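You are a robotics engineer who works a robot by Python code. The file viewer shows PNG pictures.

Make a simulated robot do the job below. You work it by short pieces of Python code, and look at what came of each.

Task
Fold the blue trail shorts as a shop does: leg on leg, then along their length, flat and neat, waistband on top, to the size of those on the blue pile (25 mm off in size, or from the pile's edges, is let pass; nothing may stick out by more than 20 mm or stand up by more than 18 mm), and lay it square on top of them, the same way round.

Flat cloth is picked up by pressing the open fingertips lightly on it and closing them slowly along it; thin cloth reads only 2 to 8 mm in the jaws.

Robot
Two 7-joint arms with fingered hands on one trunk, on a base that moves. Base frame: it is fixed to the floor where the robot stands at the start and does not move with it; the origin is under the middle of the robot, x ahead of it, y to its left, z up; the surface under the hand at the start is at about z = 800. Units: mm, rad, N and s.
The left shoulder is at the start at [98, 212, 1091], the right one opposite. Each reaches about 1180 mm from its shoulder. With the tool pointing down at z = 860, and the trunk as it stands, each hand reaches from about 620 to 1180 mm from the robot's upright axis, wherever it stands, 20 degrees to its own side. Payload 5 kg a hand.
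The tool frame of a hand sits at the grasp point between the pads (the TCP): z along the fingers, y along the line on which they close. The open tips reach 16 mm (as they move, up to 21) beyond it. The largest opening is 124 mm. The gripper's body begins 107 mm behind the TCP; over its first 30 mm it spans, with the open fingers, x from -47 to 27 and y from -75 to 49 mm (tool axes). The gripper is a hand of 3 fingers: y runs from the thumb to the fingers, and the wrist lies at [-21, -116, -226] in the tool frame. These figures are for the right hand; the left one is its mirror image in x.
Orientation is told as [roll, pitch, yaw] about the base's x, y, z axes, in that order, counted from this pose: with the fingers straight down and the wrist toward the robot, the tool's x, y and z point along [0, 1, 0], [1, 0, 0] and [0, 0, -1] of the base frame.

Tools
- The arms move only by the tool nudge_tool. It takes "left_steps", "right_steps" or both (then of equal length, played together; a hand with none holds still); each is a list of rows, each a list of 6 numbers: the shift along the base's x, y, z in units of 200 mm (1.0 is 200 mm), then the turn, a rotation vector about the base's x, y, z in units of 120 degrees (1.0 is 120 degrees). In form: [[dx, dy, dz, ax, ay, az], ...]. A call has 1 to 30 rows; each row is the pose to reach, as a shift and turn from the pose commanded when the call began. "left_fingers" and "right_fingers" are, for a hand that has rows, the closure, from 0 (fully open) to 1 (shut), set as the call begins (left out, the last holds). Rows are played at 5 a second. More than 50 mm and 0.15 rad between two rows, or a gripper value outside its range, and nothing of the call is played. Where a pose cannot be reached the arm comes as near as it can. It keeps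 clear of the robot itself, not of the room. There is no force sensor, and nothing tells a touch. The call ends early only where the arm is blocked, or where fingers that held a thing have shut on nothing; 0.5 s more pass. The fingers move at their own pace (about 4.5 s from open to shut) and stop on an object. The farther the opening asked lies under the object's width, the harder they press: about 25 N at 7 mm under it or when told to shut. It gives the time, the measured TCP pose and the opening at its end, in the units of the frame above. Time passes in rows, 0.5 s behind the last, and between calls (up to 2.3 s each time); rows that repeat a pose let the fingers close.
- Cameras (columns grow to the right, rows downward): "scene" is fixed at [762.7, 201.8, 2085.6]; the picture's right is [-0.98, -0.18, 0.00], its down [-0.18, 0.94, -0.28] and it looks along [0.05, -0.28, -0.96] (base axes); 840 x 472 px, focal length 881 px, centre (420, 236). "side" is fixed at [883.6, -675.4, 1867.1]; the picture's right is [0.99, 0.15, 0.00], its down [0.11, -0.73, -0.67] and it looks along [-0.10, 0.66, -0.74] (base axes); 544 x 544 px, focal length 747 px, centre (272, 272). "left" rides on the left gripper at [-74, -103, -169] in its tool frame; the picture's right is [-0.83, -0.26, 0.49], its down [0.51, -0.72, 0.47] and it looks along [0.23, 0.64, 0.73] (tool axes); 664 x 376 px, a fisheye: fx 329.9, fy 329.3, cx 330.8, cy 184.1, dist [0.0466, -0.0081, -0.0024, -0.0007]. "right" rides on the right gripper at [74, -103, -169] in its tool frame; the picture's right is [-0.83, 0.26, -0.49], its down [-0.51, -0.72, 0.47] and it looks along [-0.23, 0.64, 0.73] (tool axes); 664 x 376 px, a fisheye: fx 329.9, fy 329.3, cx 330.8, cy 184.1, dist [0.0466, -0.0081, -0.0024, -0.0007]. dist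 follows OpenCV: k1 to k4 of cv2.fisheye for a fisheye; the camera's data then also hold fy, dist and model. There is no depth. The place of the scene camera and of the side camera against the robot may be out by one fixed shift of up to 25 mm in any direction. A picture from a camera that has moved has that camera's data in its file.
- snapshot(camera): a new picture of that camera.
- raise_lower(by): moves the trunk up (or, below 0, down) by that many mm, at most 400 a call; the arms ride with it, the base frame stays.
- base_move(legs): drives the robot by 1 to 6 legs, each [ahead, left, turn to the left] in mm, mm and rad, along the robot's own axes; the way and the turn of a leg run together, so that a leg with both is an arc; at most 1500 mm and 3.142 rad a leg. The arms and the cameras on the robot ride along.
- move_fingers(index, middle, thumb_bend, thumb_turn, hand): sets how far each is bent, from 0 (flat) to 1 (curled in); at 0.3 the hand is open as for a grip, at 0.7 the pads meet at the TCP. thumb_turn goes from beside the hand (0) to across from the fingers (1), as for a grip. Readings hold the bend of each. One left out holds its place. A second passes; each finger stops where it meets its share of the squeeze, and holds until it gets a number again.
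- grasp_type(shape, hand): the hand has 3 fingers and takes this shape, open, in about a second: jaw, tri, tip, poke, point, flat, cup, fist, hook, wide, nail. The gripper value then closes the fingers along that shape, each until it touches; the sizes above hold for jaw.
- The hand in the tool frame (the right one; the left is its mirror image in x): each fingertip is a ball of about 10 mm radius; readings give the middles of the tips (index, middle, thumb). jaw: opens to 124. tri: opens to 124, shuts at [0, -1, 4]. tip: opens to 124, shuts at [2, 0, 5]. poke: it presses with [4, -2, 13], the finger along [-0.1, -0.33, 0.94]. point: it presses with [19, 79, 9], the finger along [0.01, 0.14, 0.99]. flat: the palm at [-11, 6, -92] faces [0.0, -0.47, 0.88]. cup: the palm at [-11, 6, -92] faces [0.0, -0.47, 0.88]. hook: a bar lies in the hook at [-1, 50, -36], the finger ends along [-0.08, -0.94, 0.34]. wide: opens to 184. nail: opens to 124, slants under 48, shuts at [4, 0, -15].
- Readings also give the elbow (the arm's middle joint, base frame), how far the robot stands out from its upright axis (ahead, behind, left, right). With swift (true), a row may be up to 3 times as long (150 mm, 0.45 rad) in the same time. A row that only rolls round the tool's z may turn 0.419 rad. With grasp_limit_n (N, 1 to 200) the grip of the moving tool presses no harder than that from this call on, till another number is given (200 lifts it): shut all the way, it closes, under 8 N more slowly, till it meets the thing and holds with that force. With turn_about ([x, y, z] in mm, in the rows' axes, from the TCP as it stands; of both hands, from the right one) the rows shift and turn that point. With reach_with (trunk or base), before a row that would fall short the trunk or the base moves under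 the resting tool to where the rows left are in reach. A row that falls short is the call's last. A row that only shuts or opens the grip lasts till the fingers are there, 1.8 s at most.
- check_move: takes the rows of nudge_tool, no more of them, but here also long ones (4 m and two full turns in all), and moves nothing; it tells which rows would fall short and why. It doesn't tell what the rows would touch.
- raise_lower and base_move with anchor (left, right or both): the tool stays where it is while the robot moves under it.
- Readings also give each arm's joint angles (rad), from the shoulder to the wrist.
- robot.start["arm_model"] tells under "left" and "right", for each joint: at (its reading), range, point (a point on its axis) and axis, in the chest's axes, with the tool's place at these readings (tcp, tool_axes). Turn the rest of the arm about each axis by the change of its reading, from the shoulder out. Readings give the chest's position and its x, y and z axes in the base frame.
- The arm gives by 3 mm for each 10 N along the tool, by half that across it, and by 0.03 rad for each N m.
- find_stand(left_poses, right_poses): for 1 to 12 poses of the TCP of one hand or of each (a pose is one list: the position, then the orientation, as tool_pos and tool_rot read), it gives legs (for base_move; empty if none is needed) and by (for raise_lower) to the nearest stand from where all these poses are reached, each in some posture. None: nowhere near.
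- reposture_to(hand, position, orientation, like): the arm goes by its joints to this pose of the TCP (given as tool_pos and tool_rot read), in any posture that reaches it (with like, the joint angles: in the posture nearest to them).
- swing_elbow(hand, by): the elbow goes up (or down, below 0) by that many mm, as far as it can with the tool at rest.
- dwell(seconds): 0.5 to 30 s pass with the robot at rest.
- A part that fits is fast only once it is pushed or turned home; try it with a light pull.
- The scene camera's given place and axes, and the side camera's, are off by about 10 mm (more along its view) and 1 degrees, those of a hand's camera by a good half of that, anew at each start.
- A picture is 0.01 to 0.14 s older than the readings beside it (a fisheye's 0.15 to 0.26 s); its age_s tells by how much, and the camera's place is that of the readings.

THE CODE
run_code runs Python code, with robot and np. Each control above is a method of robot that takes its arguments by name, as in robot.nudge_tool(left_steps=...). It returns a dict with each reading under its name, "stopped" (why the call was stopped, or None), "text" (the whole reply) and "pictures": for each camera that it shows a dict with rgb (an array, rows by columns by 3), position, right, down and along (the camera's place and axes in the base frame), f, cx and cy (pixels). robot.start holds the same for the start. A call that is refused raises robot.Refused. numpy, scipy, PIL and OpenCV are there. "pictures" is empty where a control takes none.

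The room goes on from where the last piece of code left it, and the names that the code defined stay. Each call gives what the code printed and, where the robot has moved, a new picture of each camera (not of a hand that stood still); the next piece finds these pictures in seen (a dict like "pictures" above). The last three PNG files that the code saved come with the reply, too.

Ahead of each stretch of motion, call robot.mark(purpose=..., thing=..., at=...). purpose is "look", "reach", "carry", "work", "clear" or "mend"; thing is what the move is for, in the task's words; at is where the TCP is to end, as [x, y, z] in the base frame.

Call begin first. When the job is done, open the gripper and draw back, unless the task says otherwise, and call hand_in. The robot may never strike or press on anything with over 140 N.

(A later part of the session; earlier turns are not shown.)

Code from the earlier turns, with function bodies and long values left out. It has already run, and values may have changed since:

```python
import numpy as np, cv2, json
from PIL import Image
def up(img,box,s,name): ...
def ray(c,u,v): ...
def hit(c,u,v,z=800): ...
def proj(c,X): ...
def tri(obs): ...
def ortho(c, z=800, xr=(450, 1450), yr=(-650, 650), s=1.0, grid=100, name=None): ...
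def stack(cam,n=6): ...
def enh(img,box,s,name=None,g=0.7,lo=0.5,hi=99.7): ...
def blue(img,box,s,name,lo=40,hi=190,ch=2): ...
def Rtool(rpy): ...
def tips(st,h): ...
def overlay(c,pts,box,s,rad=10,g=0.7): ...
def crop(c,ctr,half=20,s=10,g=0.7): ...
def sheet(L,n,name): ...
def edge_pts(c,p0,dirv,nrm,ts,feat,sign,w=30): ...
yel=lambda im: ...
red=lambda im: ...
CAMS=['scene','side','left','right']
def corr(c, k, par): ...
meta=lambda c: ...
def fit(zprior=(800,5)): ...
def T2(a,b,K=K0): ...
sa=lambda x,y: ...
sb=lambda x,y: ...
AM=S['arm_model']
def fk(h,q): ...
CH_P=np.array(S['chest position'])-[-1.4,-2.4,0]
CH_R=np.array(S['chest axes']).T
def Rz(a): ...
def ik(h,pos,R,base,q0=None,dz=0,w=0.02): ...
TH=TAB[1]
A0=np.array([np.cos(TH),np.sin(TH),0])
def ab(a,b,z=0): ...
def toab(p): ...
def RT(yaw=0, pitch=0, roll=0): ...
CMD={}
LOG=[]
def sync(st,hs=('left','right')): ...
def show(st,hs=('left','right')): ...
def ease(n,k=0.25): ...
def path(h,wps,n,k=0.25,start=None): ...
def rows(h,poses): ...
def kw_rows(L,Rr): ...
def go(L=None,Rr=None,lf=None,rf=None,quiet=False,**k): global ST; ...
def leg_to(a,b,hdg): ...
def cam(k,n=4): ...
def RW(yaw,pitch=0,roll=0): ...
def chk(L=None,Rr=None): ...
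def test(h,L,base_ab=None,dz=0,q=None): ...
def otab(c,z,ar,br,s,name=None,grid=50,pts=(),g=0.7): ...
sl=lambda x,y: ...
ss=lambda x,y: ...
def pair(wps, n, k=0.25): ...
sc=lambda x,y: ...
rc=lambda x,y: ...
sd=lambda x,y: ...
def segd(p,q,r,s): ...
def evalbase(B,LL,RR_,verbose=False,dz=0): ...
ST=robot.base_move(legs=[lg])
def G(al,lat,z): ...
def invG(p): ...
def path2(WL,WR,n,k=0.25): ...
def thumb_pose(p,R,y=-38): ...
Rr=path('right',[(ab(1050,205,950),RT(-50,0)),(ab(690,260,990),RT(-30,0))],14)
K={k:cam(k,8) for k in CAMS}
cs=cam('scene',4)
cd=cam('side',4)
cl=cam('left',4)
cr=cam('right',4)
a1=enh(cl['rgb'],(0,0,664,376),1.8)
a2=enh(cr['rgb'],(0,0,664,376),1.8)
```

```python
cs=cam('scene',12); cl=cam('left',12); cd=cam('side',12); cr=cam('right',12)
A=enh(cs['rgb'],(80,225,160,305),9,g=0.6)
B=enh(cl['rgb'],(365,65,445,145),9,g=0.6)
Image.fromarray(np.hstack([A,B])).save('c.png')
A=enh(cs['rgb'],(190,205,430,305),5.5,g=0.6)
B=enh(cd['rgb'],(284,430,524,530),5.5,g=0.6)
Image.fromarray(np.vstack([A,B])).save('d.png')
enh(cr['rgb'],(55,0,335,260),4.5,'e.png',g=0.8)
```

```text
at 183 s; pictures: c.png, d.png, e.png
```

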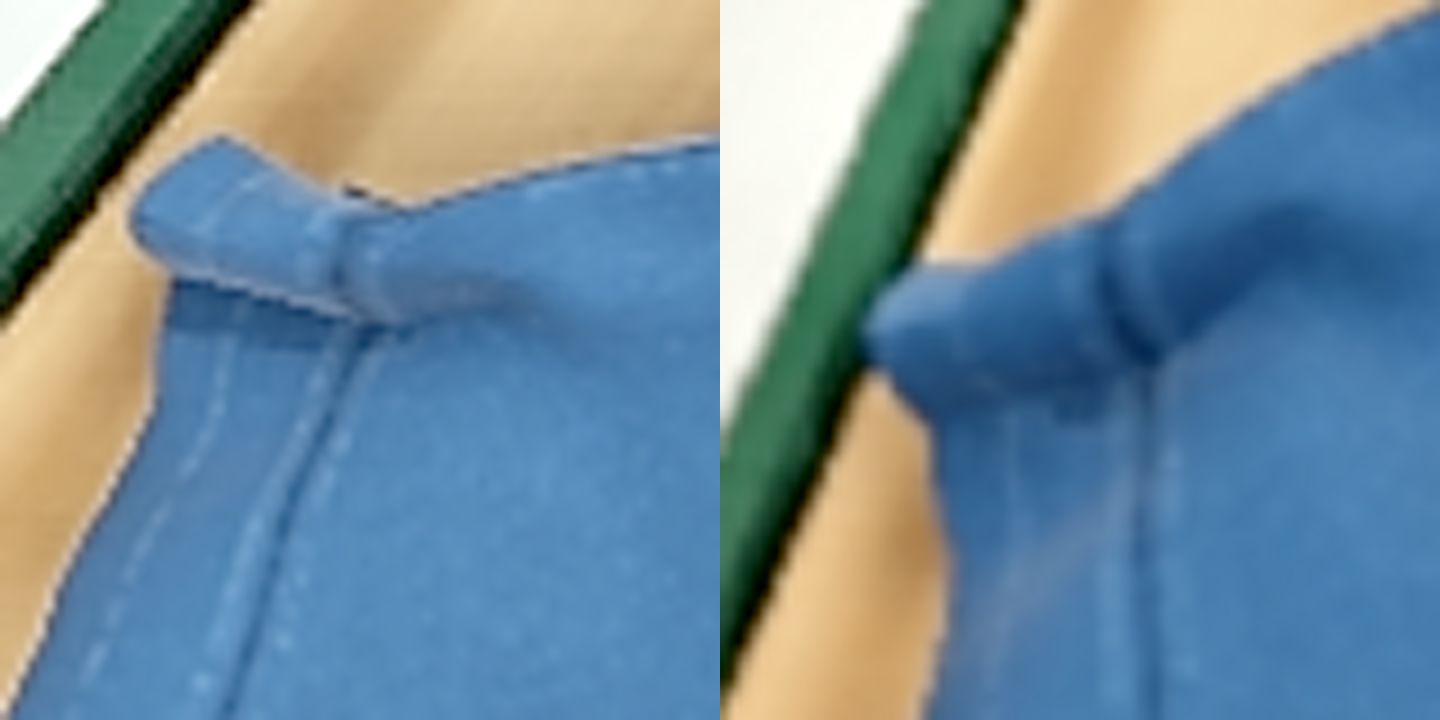

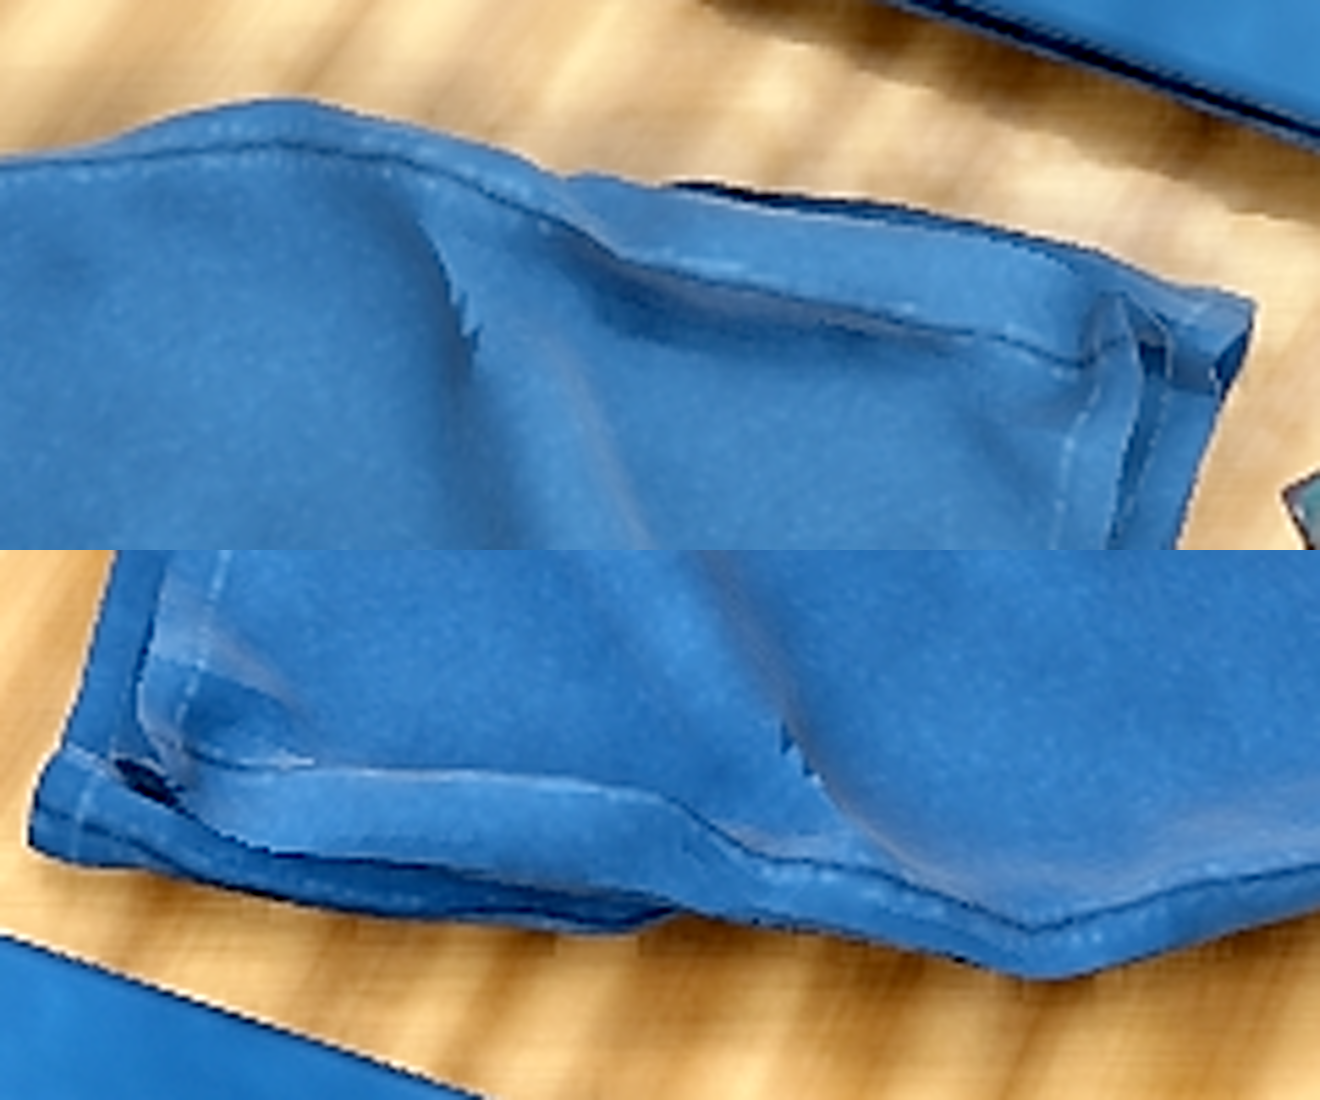

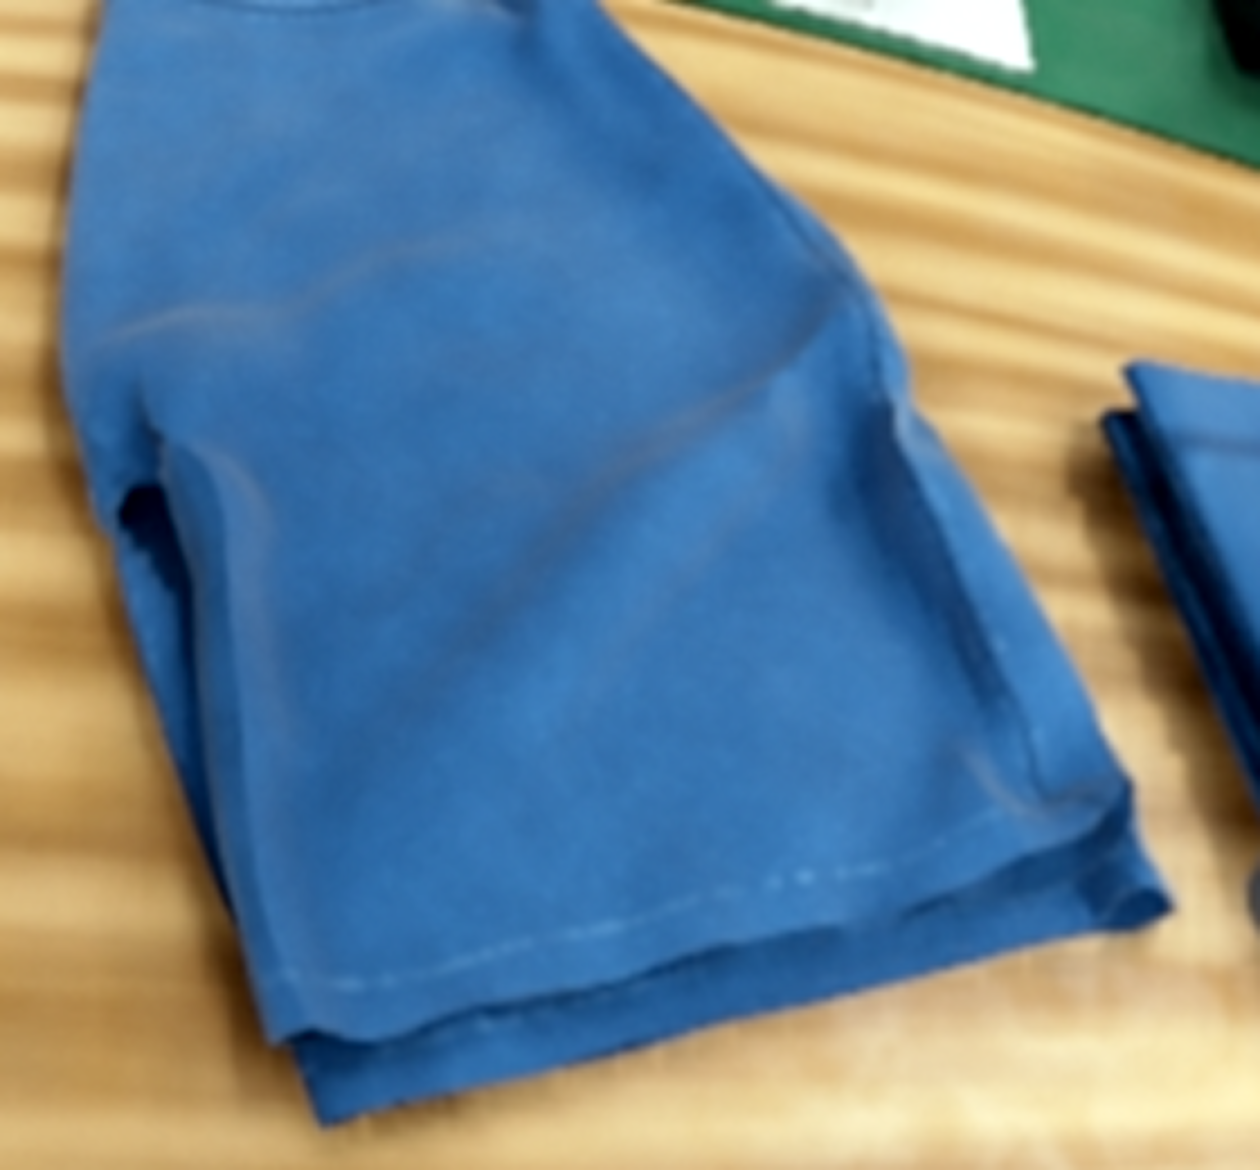

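```python
def S_(x,y): return (cs,190+x/5.5,205+y/5.5)
def D_(x,y): return (cd,284+x/5.5,430+(y-550)/5.5)
def R_(x,y): return (cr,55+x/4.5,y/4.5)
for nm,o in [('tick',[S_(470,340),D_(790,745)]),('kink',[S_(620,258),D_(660,797)]),('apex',[S_(290,145),D_(1040,930)]),('seamhem',[S_(1070,362),D_(215,768),R_(1040,790)]),('seam mid',[S_(850,305),D_(440,770)]),('lowcorner',[S_(1253,303),D_(30,845),R_(1172,910)]),('seam2',[S_(420,165),D_(870,868)])]:
    X,e=tri(o);print(nm,toab(X).round(),e)
for nm,o in [('wtip',[(cs,80+130/9,225+215/9),(cl,365+145/9,65+330/9)]),('wline',[(cs,80+335/9,225+270/9),(cl,365+385/9,65+290/9)]),('wline2',[(cs,80+355/9,225+350/9),(cl,365+430/9,65+370/9)])]:
    X,e=tri(o);print(nm,toab(X).round(),e)
otab(cs,841,(700,1100),(-250,220),2.6,'p.png',grid=25)
```

```text
tick [990. 293. 823.] [array([0.2, 0. ]), array([ 0.2, -0. ])]
kink [966. 254. 834.] [array([-0., -0.]), array([-0.,  0.])]
apex [1067.  276.  823.] [array([-2. , -0.3]), array([-2.1,  0.1])]
seamhem [852. 207. 815.] [array([ 0.1, -1.1]), array([-1.1, -0.2]), array([-1.7, -0.6])]
seam mid [909. 231. 830.] [array([-1.1, -0.1]), array([-1.1,  0. ])]
lowcorner [818. 164. 807.] [array([ 0.9, -0.7]), array([-0.2, -0.2]), array([-1.3, -0.6])]
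seam2 [1025.  262.  839.] [array([0.6, 0.1]), array([ 0.6, -0. ])]
wtip [1231.  418.  836.] [array([-0.5, -0.1]), array([0.5, 0. ])]
wline [1197.  407.  833.] [array([0., 0.]), array([-0., -0.])]
wline2 [1189.  416.  826.] [array([-0.2, -0.1]), array([0.2, 0. ])]
at 183 s; pictures: p.png
```

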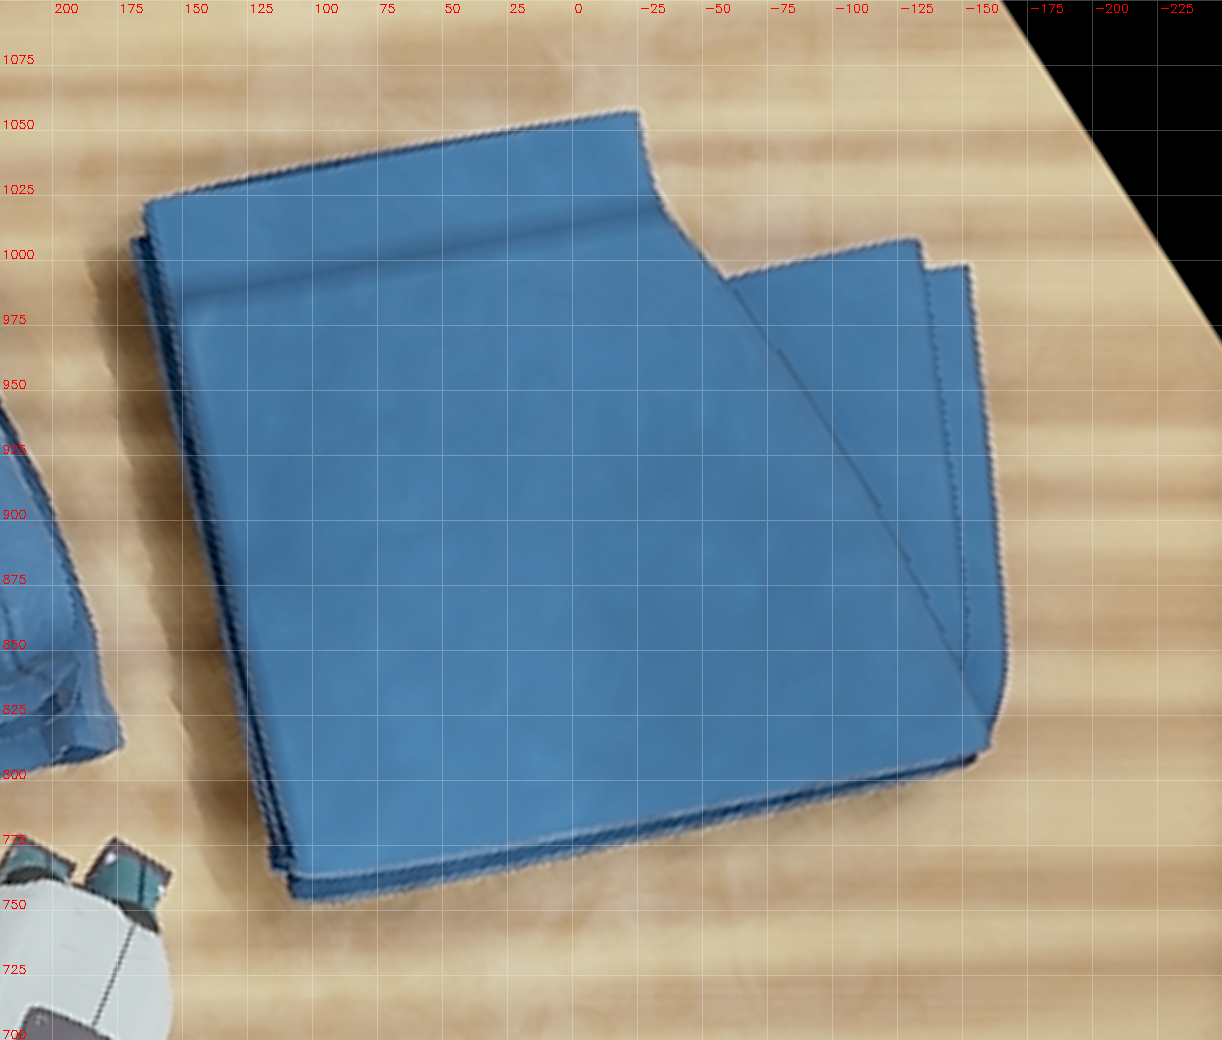

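```python
def stretch(im,lo=1,hi=99):
    g=im[...,2].astype(np.float32)*0.6+im[...,1]*0.4
    m=(im[...,2].astype(int)-im[...,0])>25
    l,h=np.percentile(g[m],[lo,hi]);o=np.clip((g-l)/(h-l),0,1)*255
    o=np.dstack([o]*3).astype(np.uint8);o[~m]=im[~m];return o
A=otab(cs,820,(800,1260),(150,440),2.4,grid=50);B=otab(cd,820,(800,1260),(150,440),2.4,grid=50)
Image.fromarray(np.hstack([stretch(A),stretch(B)])).save('st.png')
for l in LOG:
    if 'left_gripper_width' in l: print(l['t'],l['left_gripper_width'],l['right_gripper_width'],end=' | ')
```

```text
7.4 55.7 123.8 | 9.4 49.8 123.8 | 10.7 50.7 123.8 | 13.2 2.5 123.8 | 15.8 0.0 123.8 | 21.0 0.0 123.8 | 33.6 0.0 123.8 | 43.4 0.0 68.9 | 48.2 0.0 51.5 | 50.4 0.0 51.5 | 52.5 0.0 52.9 | 57.1 0.0 0.0 | 61.0 0.0 0.0 | 69.0 0.0 0.0 | 71.7 0.0 0.0 | 75.8 54.6 0.0 | 77.7 50.1 0.0 | 81.7 60.8 52.1 | 83.3 60.8 52.1 | 86.4 0.0 0.0 | 91.8 0.0 0.0 | 100.0 0.0 0.0 | 108.6 0.0 0.0 | 109.8 0.0 0.0 | 115.4 0.0 56.0 | 118.6 0.0 42.8 | 120.0 0.0 43.1 | 122.3 0.0 1.7 | 124.4 0.0 0.3 | 126.2 0.0 0.3 | 133.0 0.0 0.3 | 134.6 0.0 0.3 | 138.5 0.0 44.8 | 143.1 0.0 44.8 | 144.3 0.0 44.8 | 149.4 46.2 44.8 | 155.6 46.5 45.1 | 158.1 0.0 6.2 | 160.5 0.0 5.9 | 166.1 0.0 5.9 | 167.6 0.0 5.9 | 172.6 40.6 47.3 | 176.8 40.6 46.2 | 179.8 40.6 59.4 | 183.1 40.6 59.4 |
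at 183 s; pictures: st.png
```

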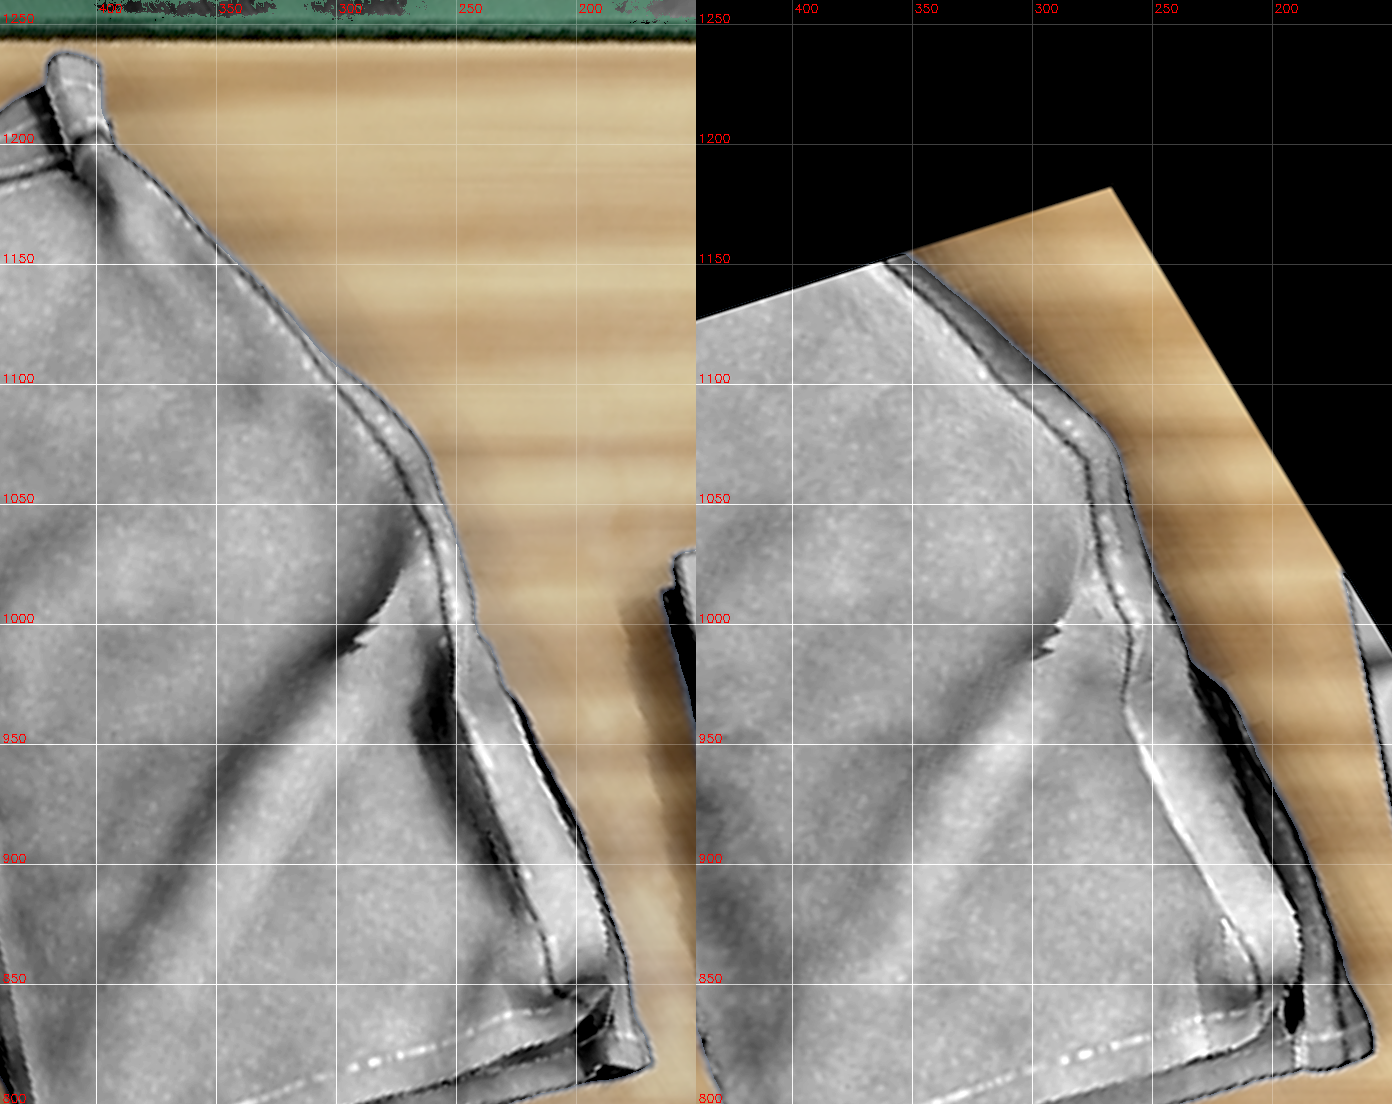

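```python
p0=toab(hit(cs,1093/1.6,158/1.6,799));print('counter foot',p0)
for z in (850,900,950,1000): print(z,toab(hit(cs,1127/1.6,103/1.6,z)).round(),toab(hit(cs,935/1.6,0,z)).round())
def UV(ang):
    t=np.radians(ang);return np.array([np.cos(t),np.sin(t)]),np.array([-np.sin(t),np.cos(t)])
def Rline(ang,dy,pitch):
    # hand yawed by dy against the fold's normal, then pitched about the fold line
    return RT(ang,pitch)@RT(ang).T@RT(ang+dy)
ug,vg=UV(14);up,vp=UV(10.4)
def GP(u,v,z): return (*(u*ug+v*vg),z)
def PP(u,v,z): return (*(u*up+v*vp),z)
VL,VR=220,28; OFF=-31-262; DY=9
def poses(seq):
    LL=[];RR_=[]
    for kind,u,z,p in seq:
        if kind=='g': LL.append((GP(u,VL,z),Rline(14,-DY,p)));RR_.append((GP(u,VR,z),Rline(14,DY,p)))
        else: LL.append((PP(u,VL+OFF,z),Rline(10.4,-DY,p)));RR_.append((PP(u,VR+OFF,z),Rline(10.4,DY,p)))
    return LL,RR_
seq=[('g',1022,900,0),('g',1022,815,0),('g',1022,950,0),('g',1022,1090,-10),('p',1070,1100,-15),('p',1000,1000,-20),('p',900,920,-38),('p',830,870,-50),('p',795,865,-50),('p',735,865,-50)]
LL,RR_=poses(seq)
print(np.round(RT(0,-50)[:,2]@A0,2))
for B in [(a,b,h) for a in (-40,20,80) for b in (0,80,160) for h in (5,12)]:
    print(B,evalbase(B,LL,RR_))
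```

```text
counter foot [ 604.  -298.4  799. ]
850 [ 604. -340.  850.] [ 821. -338.  850.]
900 [ 606. -308.  900.] [ 814. -306.  900.]
950 [ 606. -276.  950.] [ 806. -274.  950.]
1000 [ 607. -243. 1000.] [ 798. -242. 1000.]
0.77
(-40, 0, 5) (np.float64(6.3), np.float64(192.0), np.float64(0.48), np.float64(1.54))
(-40, 0, 12) (np.float64(5.3), np.float64(192.0), np.float64(0.49), np.float64(1.5))
(-40, 80, 5) (np.float64(8.4), np.float64(192.0), np.float64(0.65), np.float64(1.66))
(-40, 80, 12) (np.float64(4.5), np.float64(192.0), np.float64(0.23), np.float64(1.6))
(-40, 160, 5) (np.float64(14.6), np.float64(192.0), np.float64(0.45), np.float64(1.74))
(-40, 160, 12) (np.float64(11.3), np.float64(192.0), np.float64(0.27), np.float64(1.71))
(20, 0, 5) (np.float64(7.9), np.float64(192.0), np.float64(0.91), np.float64(1.66))
(20, 0, 12) (np.float64(6.7), np.float64(192.0), np.float64(0.94), np.float64(1.62))
(20, 80, 5) (np.float64(0.0), np.float64(192.0), np.float64(1.03), np.float64(1.79))
(20, 80, 12) (np.float64(0.0), np.float64(192.0), np.float64(0.87), np.float64(1.74))
(20, 160, 5) (np.float64(3.7), np.float64(192.0), np.float64(0.92), np.float64(1.88))
(20, 160, 12) (np.float64(1.8), np.float64(192.0), np.float64(0.73), np.float64(1.82))
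(80, 0, 5) (np.float64(9.6), np.float64(192.0), np.float64(1.17), np.float64(1.8))
(80, 0, 12) (np.float64(11.2), np.float64(192.0), np.float64(1.23), np.float64(1.75))
(80, 80, 5) (np.float64(0.3), np.float64(192.0), np.float64(1.28), np.float64(1.94))
(80, 80, 12) (np.float64(1.4), np.float64(192.0), np.float64(1.16), np.float64(1.88))
(80, 160, 5) (np.float64(0.0), np.float64(192.0), np.float64(1.19), np.float64(1.96))
(80, 160, 12) (np.float64(0.1), np.float64(192.0), np.float64(1.06), np.float64(1.96))
at 183 s; pictures: none, as the robot has not moved
```

```python
LLr=[(tuple(np.round(p).tolist()),R) for p,R in LL];RRr=[(tuple(np.round(p).tolist()),R) for p,R in RR_]
print(np.round(AM['left']['range'],2).tolist());print(np.round(AM['right']['range'],2).tolist())
for B in [(40,110,7),(60,130,6)]:
    print(B,evalbase(B,LLr,RRr,True))
print(leg_to(50,120,7))
print(toab(CMD['left'][0]),toab(CMD['right'][0]))
```

```text
[[-1.15, 2.97], [-0.4, 2.57], [-2.57, 2.57], [0.03, 2.51], [-2.86, 2.86], [-2.01, 2.01], [-3.0, 3.0]]
[[-1.15, 2.97], [-0.4, 2.57], [-2.57, 2.57], [0.03, 2.51], [-2.86, 2.86], [-2.01, 2.01], [-3.0, 3.0]]
(938.0, 461.0, 900.0) (985.0, 274.0, 900.0) err 0 0 d 193 [ 2.07  0.77 -1.3   1.5   1.06 -1.24  0.71] [ 2.33  0.34 -1.71  1.28 -1.87  1.02 -2.36] [ 439.  685. 1054.] [ 636. -155. 1146.]
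(938.0, 461.0, 815.0) (985.0, 274.0, 815.0) err 0 0 d 193 [ 1.98  0.77 -1.34  1.5   0.98 -1.14  0.75] [ 2.24  0.34 -1.76  1.28 -1.95  0.93 -2.3 ] [ 433.  685. 1018.] [ 639. -153. 1104.]
(938.0, 461.0, 950.0) (985.0, 274.0, 950.0) err 0 0 d 193 [ 2.13  0.76 -1.28  1.49  1.1  -1.3   0.69] [ 2.37  0.34 -1.68  1.26 -1.82  1.07 -2.39] [ 444.  682. 1075.] [ 633. -154. 1168.]
(938.0, 461.0, 1090.0) (985.0, 274.0, 1090.0) err 0 0 d 193 [ 2.26  0.77 -1.23  1.53  1.05 -1.34  0.69] [ 2.51  0.37 -1.63  1.32 -1.87  1.09 -2.36] [ 439.  685. 1126.] [ 616. -170. 1230.]
(1066.0, 121.0, 1100.0) (1100.0, -67.0, 1100.0) err 0 0 d 191 [ 2.33  0.12 -1.33  1.04  0.87 -1.26  0.84] [ 2.45  0.74 -1.56  1.17 -1.73  0.93 -2.87] [ 580.  414. 1164.] [ 563. -336. 1184.]
(997.0, 109.0, 1000.0) (1031.0, -80.0, 1000.0) err 0 0 d 192 [ 2.2   0.26 -1.4   1.45  0.65 -1.31  1.11] [ 2.32  0.96 -1.58  1.57 -2.02  0.79 -2.57] [ 570.  479. 1099.] [ 508. -418. 1129.]
(898.0, 91.0, 920.0) (933.0, -98.0, 920.0) err 0 0 d 192 [ 2.05  0.34 -1.54  1.85  0.13 -1.48  1.43] [ 1.84  1.21 -1.28  1.98 -2.81  0.65 -2.05] [ 552.  516. 1026.] [ 408. -494. 1030.]
(830.0, 78.0, 870.0) (864.0, -111.0, 870.0) err 0 0 d 192 [ 1.97  0.33 -1.7   1.99 -0.22 -1.64  1.55] [ 0.75  0.72 -0.04  2.14 -2.81  0.63 -2.81] [545. 511. 981.] [ 282. -387.  737.]
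(795.0, 72.0, 865.0) (830.0, -117.0, 865.0) err 0 0 d 192 [ 1.95  0.32 -1.72  2.06 -0.24 -1.72  1.54] [ 0.65  0.72  0.02  2.21 -2.81  0.63 -2.81] [544. 507. 973.] [ 248. -393.  732.]
(736.0, 61.0, 865.0) (771.0, -128.0, 865.0) err 0 0 d 192 [ 1.93  0.29 -1.74  2.16 -0.27 -1.86  1.53] [ 0.49  0.72  0.14  2.34 -2.81  0.63 -2.8 ] [547. 493. 962.] [ 189. -405.  734.]
(40, 110, 7) (np.float64(0.0), np.float64(191.0), np.float64(1.04), np.float64(1.86))
(938.0, 461.0, 900.0) (985.0, 274.0, 900.0) err 0 0 d 193 [ 2.06  0.81 -1.3   1.59  1.04 -1.27  0.78] [ 2.34  0.38 -1.72  1.37 -1.88  1.02 -2.32] [ 455.  710. 1052.] [ 648. -163. 1150.]
(938.0, 461.0, 815.0) (985.0, 274.0, 815.0) err 0 0 d 193 [ 1.96  0.81 -1.34  1.59  0.96 -1.17  0.82] [ 2.25  0.37 -1.76  1.36 -1.98  0.94 -2.26] [ 448.  711. 1017.] [ 651. -160. 1108.]
(938.0, 461.0, 950.0) (985.0, 274.0, 950.0) err 0 0 d 193 [ 2.12  0.8  -1.27  1.58  1.08 -1.33  0.75] [ 2.38  0.37 -1.68  1.35 -1.83  1.07 -2.36] [ 460.  708. 1073.] [ 644. -162. 1172.]
(938.0, 461.0, 1090.0) (985.0, 274.0, 1090.0) err 0 0 d 193 [ 2.25  0.8  -1.22  1.62  1.04 -1.38  0.75] [ 2.52  0.4  -1.63  1.41 -1.88  1.09 -2.33] [ 457.  709. 1124.] [ 626. -177. 1233.]
(1066.0, 121.0, 1100.0) (1100.0, -67.0, 1100.0) err 0 0 d 191 [ 2.33  0.15 -1.33  1.13  0.85 -1.31  0.89] [ 2.45  0.78 -1.57  1.24 -1.73  0.93 -2.86] [ 604.  437. 1162.] [ 565. -340. 1184.]
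(997.0, 109.0, 1000.0) (1031.0, -80.0, 1000.0) err 0 0 d 192 [ 2.2   0.27 -1.4   1.51  0.64 -1.37  1.16] [ 2.33  0.99 -1.58  1.61 -2.01  0.79 -2.58] [ 595.  494. 1099.] [ 508. -417. 1129.]
(898.0, 91.0, 920.0) (933.0, -98.0, 920.0) err 0 0 d 192 [ 2.07  0.33 -1.56  1.89  0.14 -1.54  1.45] [ 1.84  1.25 -1.29  2.02 -2.81  0.63 -2.04] [ 581.  523. 1031.] [ 403. -489. 1036.]
(830.0, 78.0, 870.0) (864.0, -111.0, 870.0) err 0 0 d 192 [ 1.99  0.31 -1.73  2.02 -0.2  -1.72  1.57] [ 0.7   0.78 -0.03  2.17 -2.81  0.6  -2.75] [578. 512. 988.] [ 278. -395.  754.]
(795.0, 72.0, 865.0) (830.0, -117.0, 865.0) err 0 0 d 192 [ 1.97  0.29 -1.75  2.08 -0.23 -1.8   1.57] [ 0.6   0.78  0.04  2.24 -2.81  0.59 -2.76] [578. 505. 980.] [ 242. -399.  750.]
(736.0, 61.0, 865.0) (771.0, -128.0, 865.0) err 0 0 d 192 [ 1.95  0.25 -1.77  2.18 -0.26 -1.94  1.55] [ 0.42  0.78  0.17  2.36 -2.8   0.58 -2.75] [581. 487. 968.] [ 181. -410.  754.]
(60, 130, 6) (np.float64(0.0), np.float64(191.0), np.float64(1.13), np.float64(1.94))
[-25.13923439589985, -707.34211644857, 0.6948388303102643]
[1130.  640.  960.] [690. 260. 990.]
at 183 s; pictures: none, as the robot has not moved
```

```python
B=(35,105,7)
robot.mark(purpose='reach',thing='blue trail shorts',at=ab(*GP(1022,VR,940)).tolist())
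ST=robot.base_move(legs=[leg_to(*B)]);sync(ST)
print(ST['text'])
x,y,h=ST['robot x, y, heading'];print(toab(np.array([x,y,0])),np.degrees(h-TH))
print(toab(CMD['left'][0]),toab(CMD['right'][0]))
q0=np.array([2.1,0.4,-1.45,1.3,1.1,-1.0,0.8])
test('right',[(tuple(np.round(GP(1022,VR,940))),Rline(14,DY,0))]+RRr,q=q0)
```

```text
t: 189.7
left_tool_pos: [978.6, 217.9, 960.1]
left_tool_rot: [0.0, 0.002, -0.478]
left_gripper_width: 40.6
left_shape: jaw
left_bend: [0.56, 0.57, 0.57, 1.0]
left_fingertips: [[-9.4, 30.4, 4.8], [15.6, 30.6, 5.7], [0.3, -32.5, 3.5]]
left_joint angles: [2.091, 1.073, -1.225, 1.667, 1.312, -1.223, 0.38]
left_elbow: [576.0, 588.1, 1074.7]
right_tool_pos: [674.0, -277.5, 989.7]
right_tool_rot: [0.001, 0.0, -0.222]
right_gripper_width: 59.4
right_shape: jaw
right_bend: [0.51, 0.51, 0.51, 1.0]
right_fingertips: [[8.6, 38.5, 4.9], [-15.6, 39.6, 4.7], [-0.4, -41.1, 4.0]]
right_joint angles: [2.595, 1.044, -1.728, 2.204, -1.888, 1.326, -1.972]
right_elbow: [250.0, -592.0, 1189.9]
trunk travel left (down, up): [-279.0, 284.0]
robot x, y, heading: [72.9, 87.5, -0.266]
stands out: [920.0, 300.0, 700.0, 690.0]
chest position: [149.8, 64.1, 1102.0]
chest axes: [[0.7813, -0.2118, -0.5871], [0.2622, 0.965, 0.0008], [0.5664, -0.1546, 0.8095]]
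[ 34.3 108.6   0. ] 7.009234343007288
[823.2 572.2 960.1] [728.9  -1.6 989.7]
right (np.float64(985.0), np.float64(274.0), np.float64(940.0)) err 0 0.00 [ 2.23  0.33 -1.46  1.25  1.16 -1.18  0.69] elbow [ 634. -150. 1111.] wrist [ 887.  209. 1166.]
right (985.0, 274.0, 900.0) err 0 0.00 [ 2.19  0.33 -1.48  1.26  1.13 -1.14  0.71] elbow [ 634. -153. 1091.] wrist [ 887.  209. 1126.]
right (985.0, 274.0, 815.0) err 0 0.00 [ 2.1   0.33 -1.52  1.25  1.05 -1.06  0.75] elbow [ 632. -153. 1048.] wrist [ 887.  209. 1040.]
right (985.0, 274.0, 950.0) err 0 0.00 [ 2.24  0.33 -1.45  1.24  1.17 -1.19  0.69] elbow [ 634. -150. 1115.] wrist [ 887.  209. 1176.]
right (985.0, 274.0, 1090.0) err 0 0.00 [ 2.37  0.35 -1.4   1.3   1.13 -1.21  0.72] elbow [ 625. -163. 1176.] wrist [ 850.  200. 1293.]
right (1100.0, -67.0, 1100.0) err 0 0.00 [ 2.31  0.71 -1.31  1.15  1.28 -1.03  0.23] elbow [ 572. -326. 1144.] wrist [ 944. -135. 1289.]
right (1031.0, -80.0, 1000.0) err 0 0.00 [ 2.15  0.94 -1.32  1.55  1.07 -0.89  0.49] elbow [ 512. -411. 1084.] wrist [ 860. -151. 1174.]
right (933.0, -98.0, 920.0) err 0 0.00 [ 1.74  1.18 -1.15  1.97  0.36 -0.66  1.01] elbow [ 405. -491. 1011.] wrist [ 718. -177. 1029.]
right (864.0, -111.0, 870.0) err 0 0.00 [ 1.38  1.29 -1.03  2.13 -0.35 -0.64  1.55] elbow [ 337. -520.  986.] wrist [ 631. -194.  930.]
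right (830.0, -117.0, 865.0) err 0 0.00 [ 1.33  1.35 -1.03  2.2  -0.42 -0.67  1.62] elbow [ 314. -532. 1002.] wrist [ 597. -200.  925.]
right (771.0, -128.0, 865.0) err 0 0.00 [ 1.27  1.47 -1.05  2.33 -0.52 -0.73  1.74] elbow [ 277. -549. 1040.] wrist [ 538. -211.  925.]
at 190 s; pictures: scene, right, left, side
```

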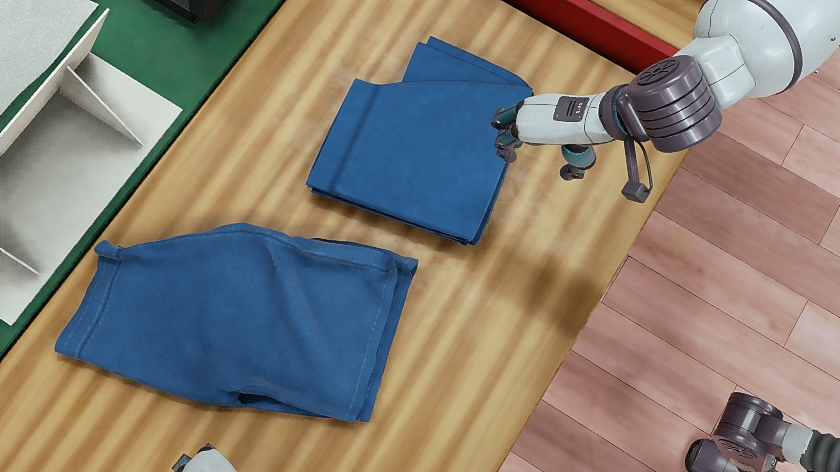

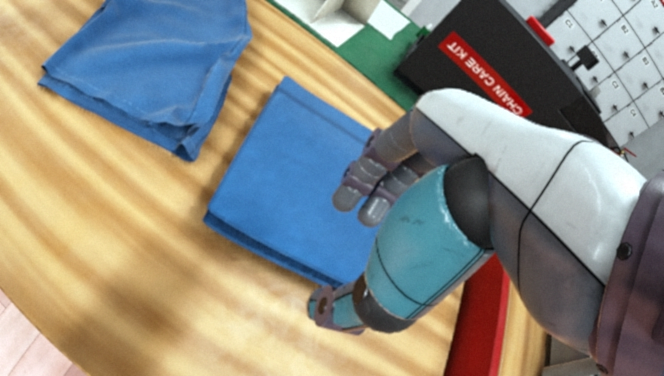

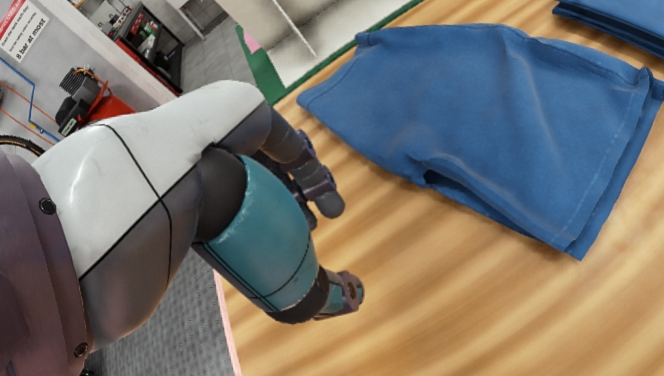

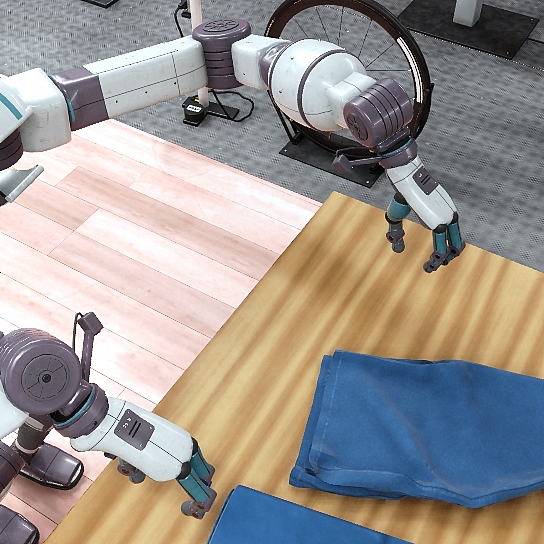

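```python
base=ST['robot x, y, heading']
tgt=ab(*GP(1022,VR,950));Rt=Rline(14,DY,0)
q1,e,er,_=ik('right',tgt,Rt,base,q0);qa=np.array(ST['right_joint angles'])
Rb=Rz(base[2]);Rc=Rb@CH_R;pc=np.array([base[0],base[1],0])+Rb@CH_P
for f in np.linspace(0,1,6):
    p,Rq,pts=fk('right',qa+(q1-qa)*f);print(toab(Rc@p+pc).round())
robot.mark(purpose='reach',thing='blue trail shorts',at=tgt.tolist())
try:
    ST=robot.reposture_to(hand='right',position=tgt.tolist(),orientation=[0,0,TH+np.radians(14+DY)],like=q1.tolist());sync(ST)
    print(ST['text'])
except robot.Refused as ex: print('refused',ex)
```

```text
[731.   2. 990.]
[ 710.  206. 1072.]
[ 807.  299. 1230.]
[ 985.  277. 1259.]
[1071.  245. 1113.]
[985. 274. 950.]
t: 195.3
left_tool_pos: [979.1, 218.7, 959.3]
left_tool_rot: [-0.002, 0.002, -0.478]
left_gripper_width: 40.6
left_shape: jaw
left_bend: [0.56, 0.57, 0.57, 1.0]
left_fingertips: [[-9.4, 30.4, 4.8], [15.6, 30.6, 5.7], [0.3, -32.5, 3.5]]
left_joint angles: [2.096, 1.073, -1.232, 1.667, 1.314, -1.22, 0.38]
left_elbow: [576.0, 588.2, 1075.9]
right_tool_pos: [1015.4, -118.7, 950.1]
right_tool_rot: [0.003, -0.002, 0.017]
right_gripper_width: 59.4
right_shape: jaw
right_bend: [0.51, 0.51, 0.51, 1.0]
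right_fingertips: [[8.6, 38.5, 4.9], [-15.6, 39.6, 4.7], [-0.4, -41.1, 4.0]]
right_joint angles: [2.222, 0.316, -1.419, 1.229, 1.152, -1.204, 0.672]
right_elbow: [529.2, -377.0, 1107.1]
trunk travel left (down, up): [-279.0, 284.0]
robot x, y, heading: [73.0, 87.8, -0.266]
stands out: [1050.0, 300.0, 700.0, 420.0]
chest position: [150.2, 64.9, 1102.1]
chest axes: [[0.7812, -0.2123, -0.5871], [0.2623, 0.965, 0.0001], [0.5665, -0.1541, 0.8095]]
at 195 s; pictures: scene, right, side
```

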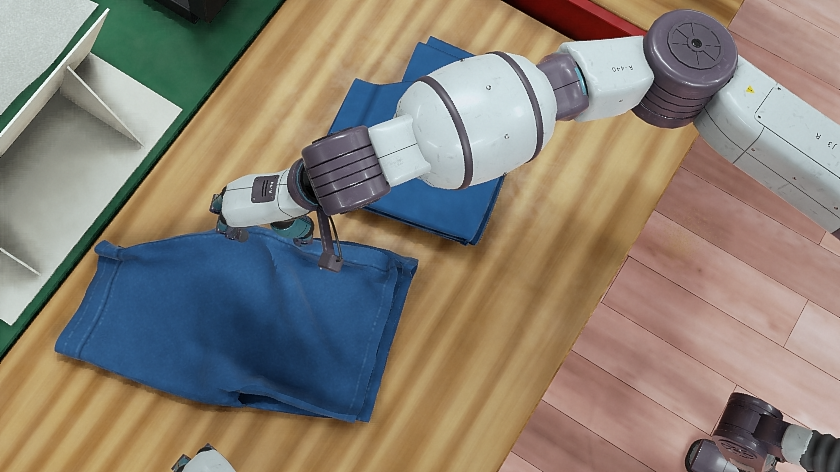

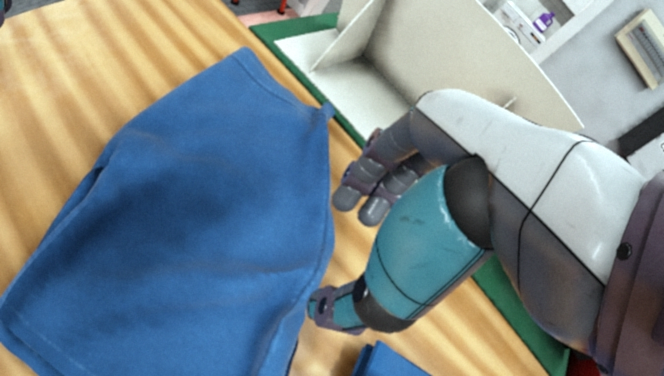

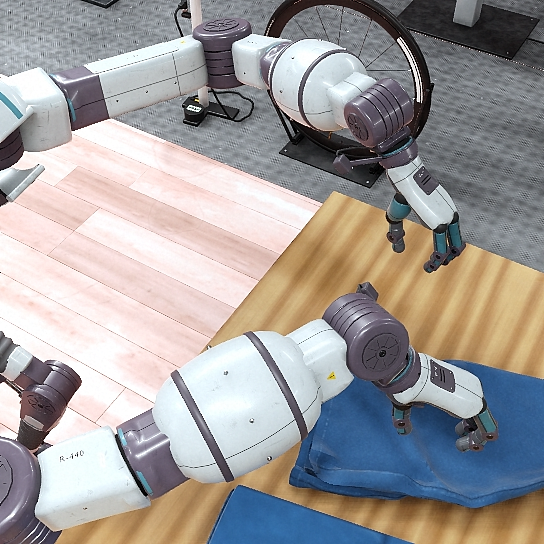

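```python
VL,VR=213,30;UF=1022
def tp(h,p,R,w=50):
    s=1 if h=='right' else -1
    return [toab(ab(*p)+R@np.array(t)) for t in ([8.6*s,w,4.5],[-15.6*s,w,4.5],[0,-w,4])]
pts=tp('left',GP(UF,VL,820),Rline(14,-DY,0))+tp('right',GP(UF,VR,820),Rline(14,DY,0))+[GP(UF,v,820) for v in (-20,VR,VL,270)]
otab(cs,818,(720,1260),(130,620),2.0,'g.png',pts=pts)
WL=[(ab(*GP(UF,VL,880)),Rline(14,-DY,0)),(ab(*GP(UF,VL,840)),Rline(14,-DY,0))]
WR=[(ab(*GP(UF,VR,880)),Rline(14,DY,0)),(ab(*GP(UF,VR,840)),Rline(14,DY,0))]
L,Rr=path2(WL,WR,12);r=chk(L,Rr)
```

```text
left max step 31.8 0.023
right max step 19.0 0.001
every row is in reach
left fingertips at the last pose, as now bent (base frame): [[1069.0, 46.0, 835.0], [1075.0, 69.0, 835.0], [1011.0, 73.0, 836.0]]
right fingertips at the last pose, as now bent (base frame): [[1055.0, -109.0, 835.0], [1056.0, -132.0, 835.0], [975.0, -118.0, 836.0]]
at 195 s; pictures: scene, side, g.png
```

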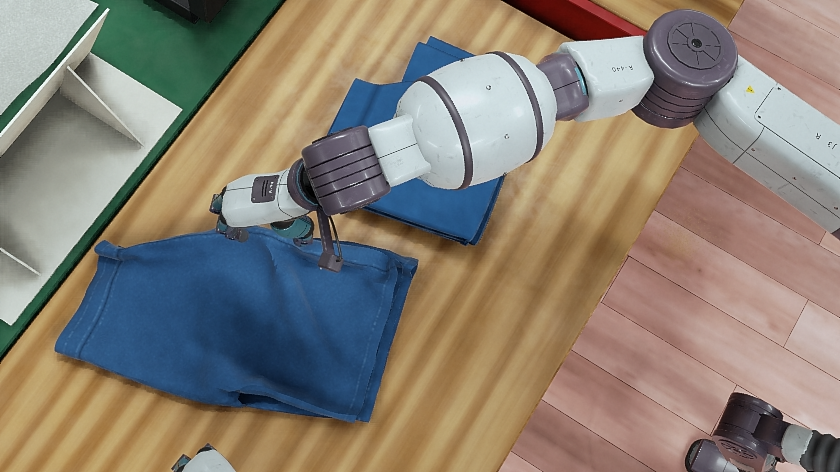

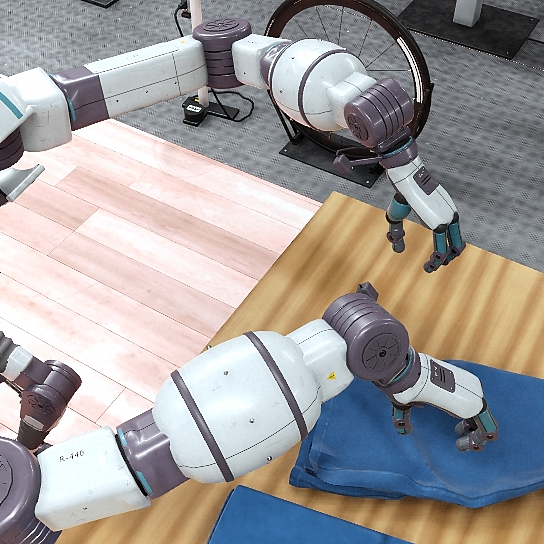

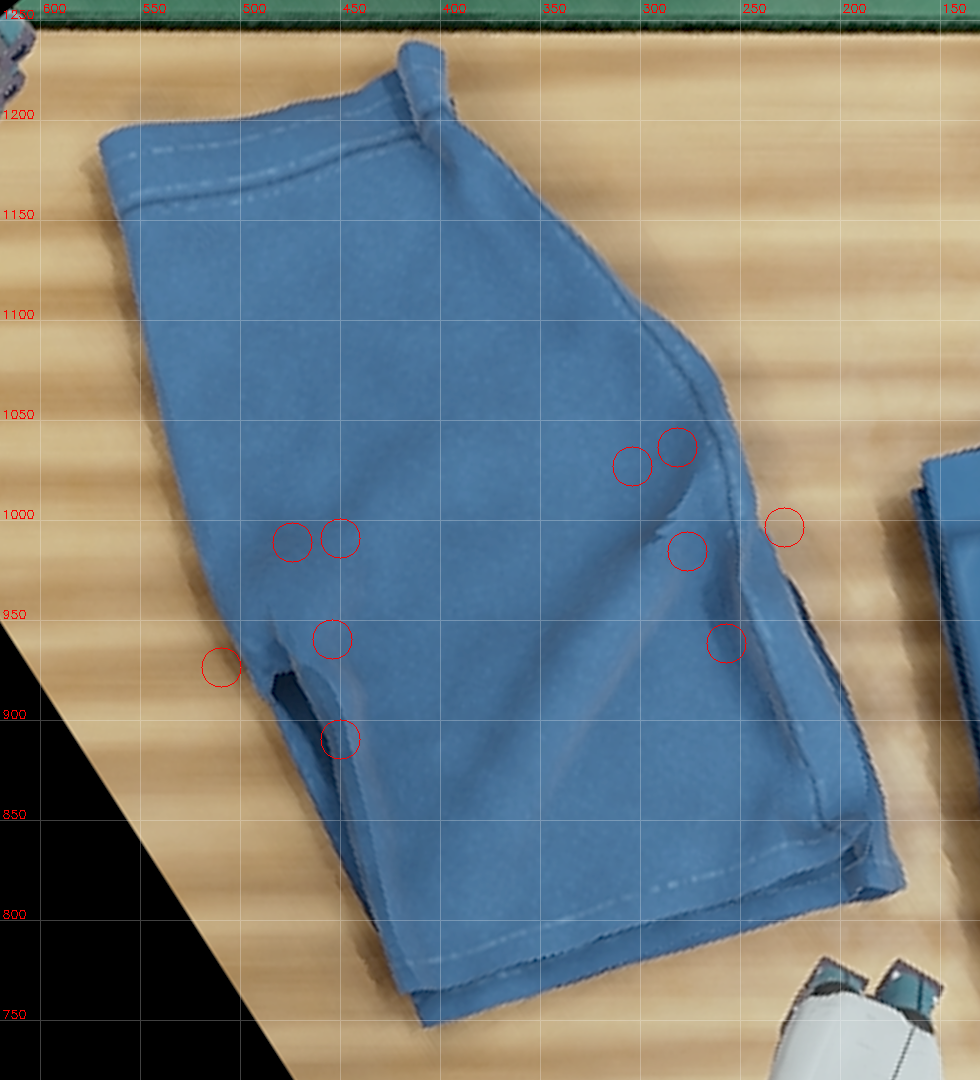

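```python
VL,VR=206,30
def RL_(ang,p): return RT(ang,p)@RT(ang).T@RT(ang-3,0,-3)
def RR2(ang,p): return RT(ang,p)@RT(ang).T@RT(ang+10,0,3)
for h,R,v in (('left',RL_(14,0),VL),('right',RR2(14,0),VR)):
    c=toab(ab(*GP(UF,v,820))+R@np.array([74 if h=='right' else -74,-103,-169]));print(h,'cam v',c[:2]@vg,c)
WL=[(ab(*GP(UF,VL,872)),RL_(14,0)),(ab(*GP(UF,VL,828)),RL_(14,0))]
WR=[(ab(*GP(UF,VR,872)),RR2(14,0)),(ab(*GP(UF,VR,825)),RR2(14,0))]
L,Rr=path2(WL,WR,15);r=chk(L,Rr)
```

```text
left cam v 146.4159569378758 [853.1 363.6 992.6]
right cam v 76.19778053352238 [863.8 293.9 992.6]
left max step 27.9 0.031
right max step 16.6 0.005
every row is in reach
left fingertips at the last pose, as now bent (base frame): [[1069.0, 42.0, 824.0], [1073.0, 66.0, 822.0], [1009.0, 63.0, 824.0]]
right fingertips at the last pose, as now bent (base frame): [[1054.0, -108.0, 820.0], [1056.0, -131.0, 819.0], [975.0, -118.0, 821.0]]
at 195 s; pictures: scene, side
```

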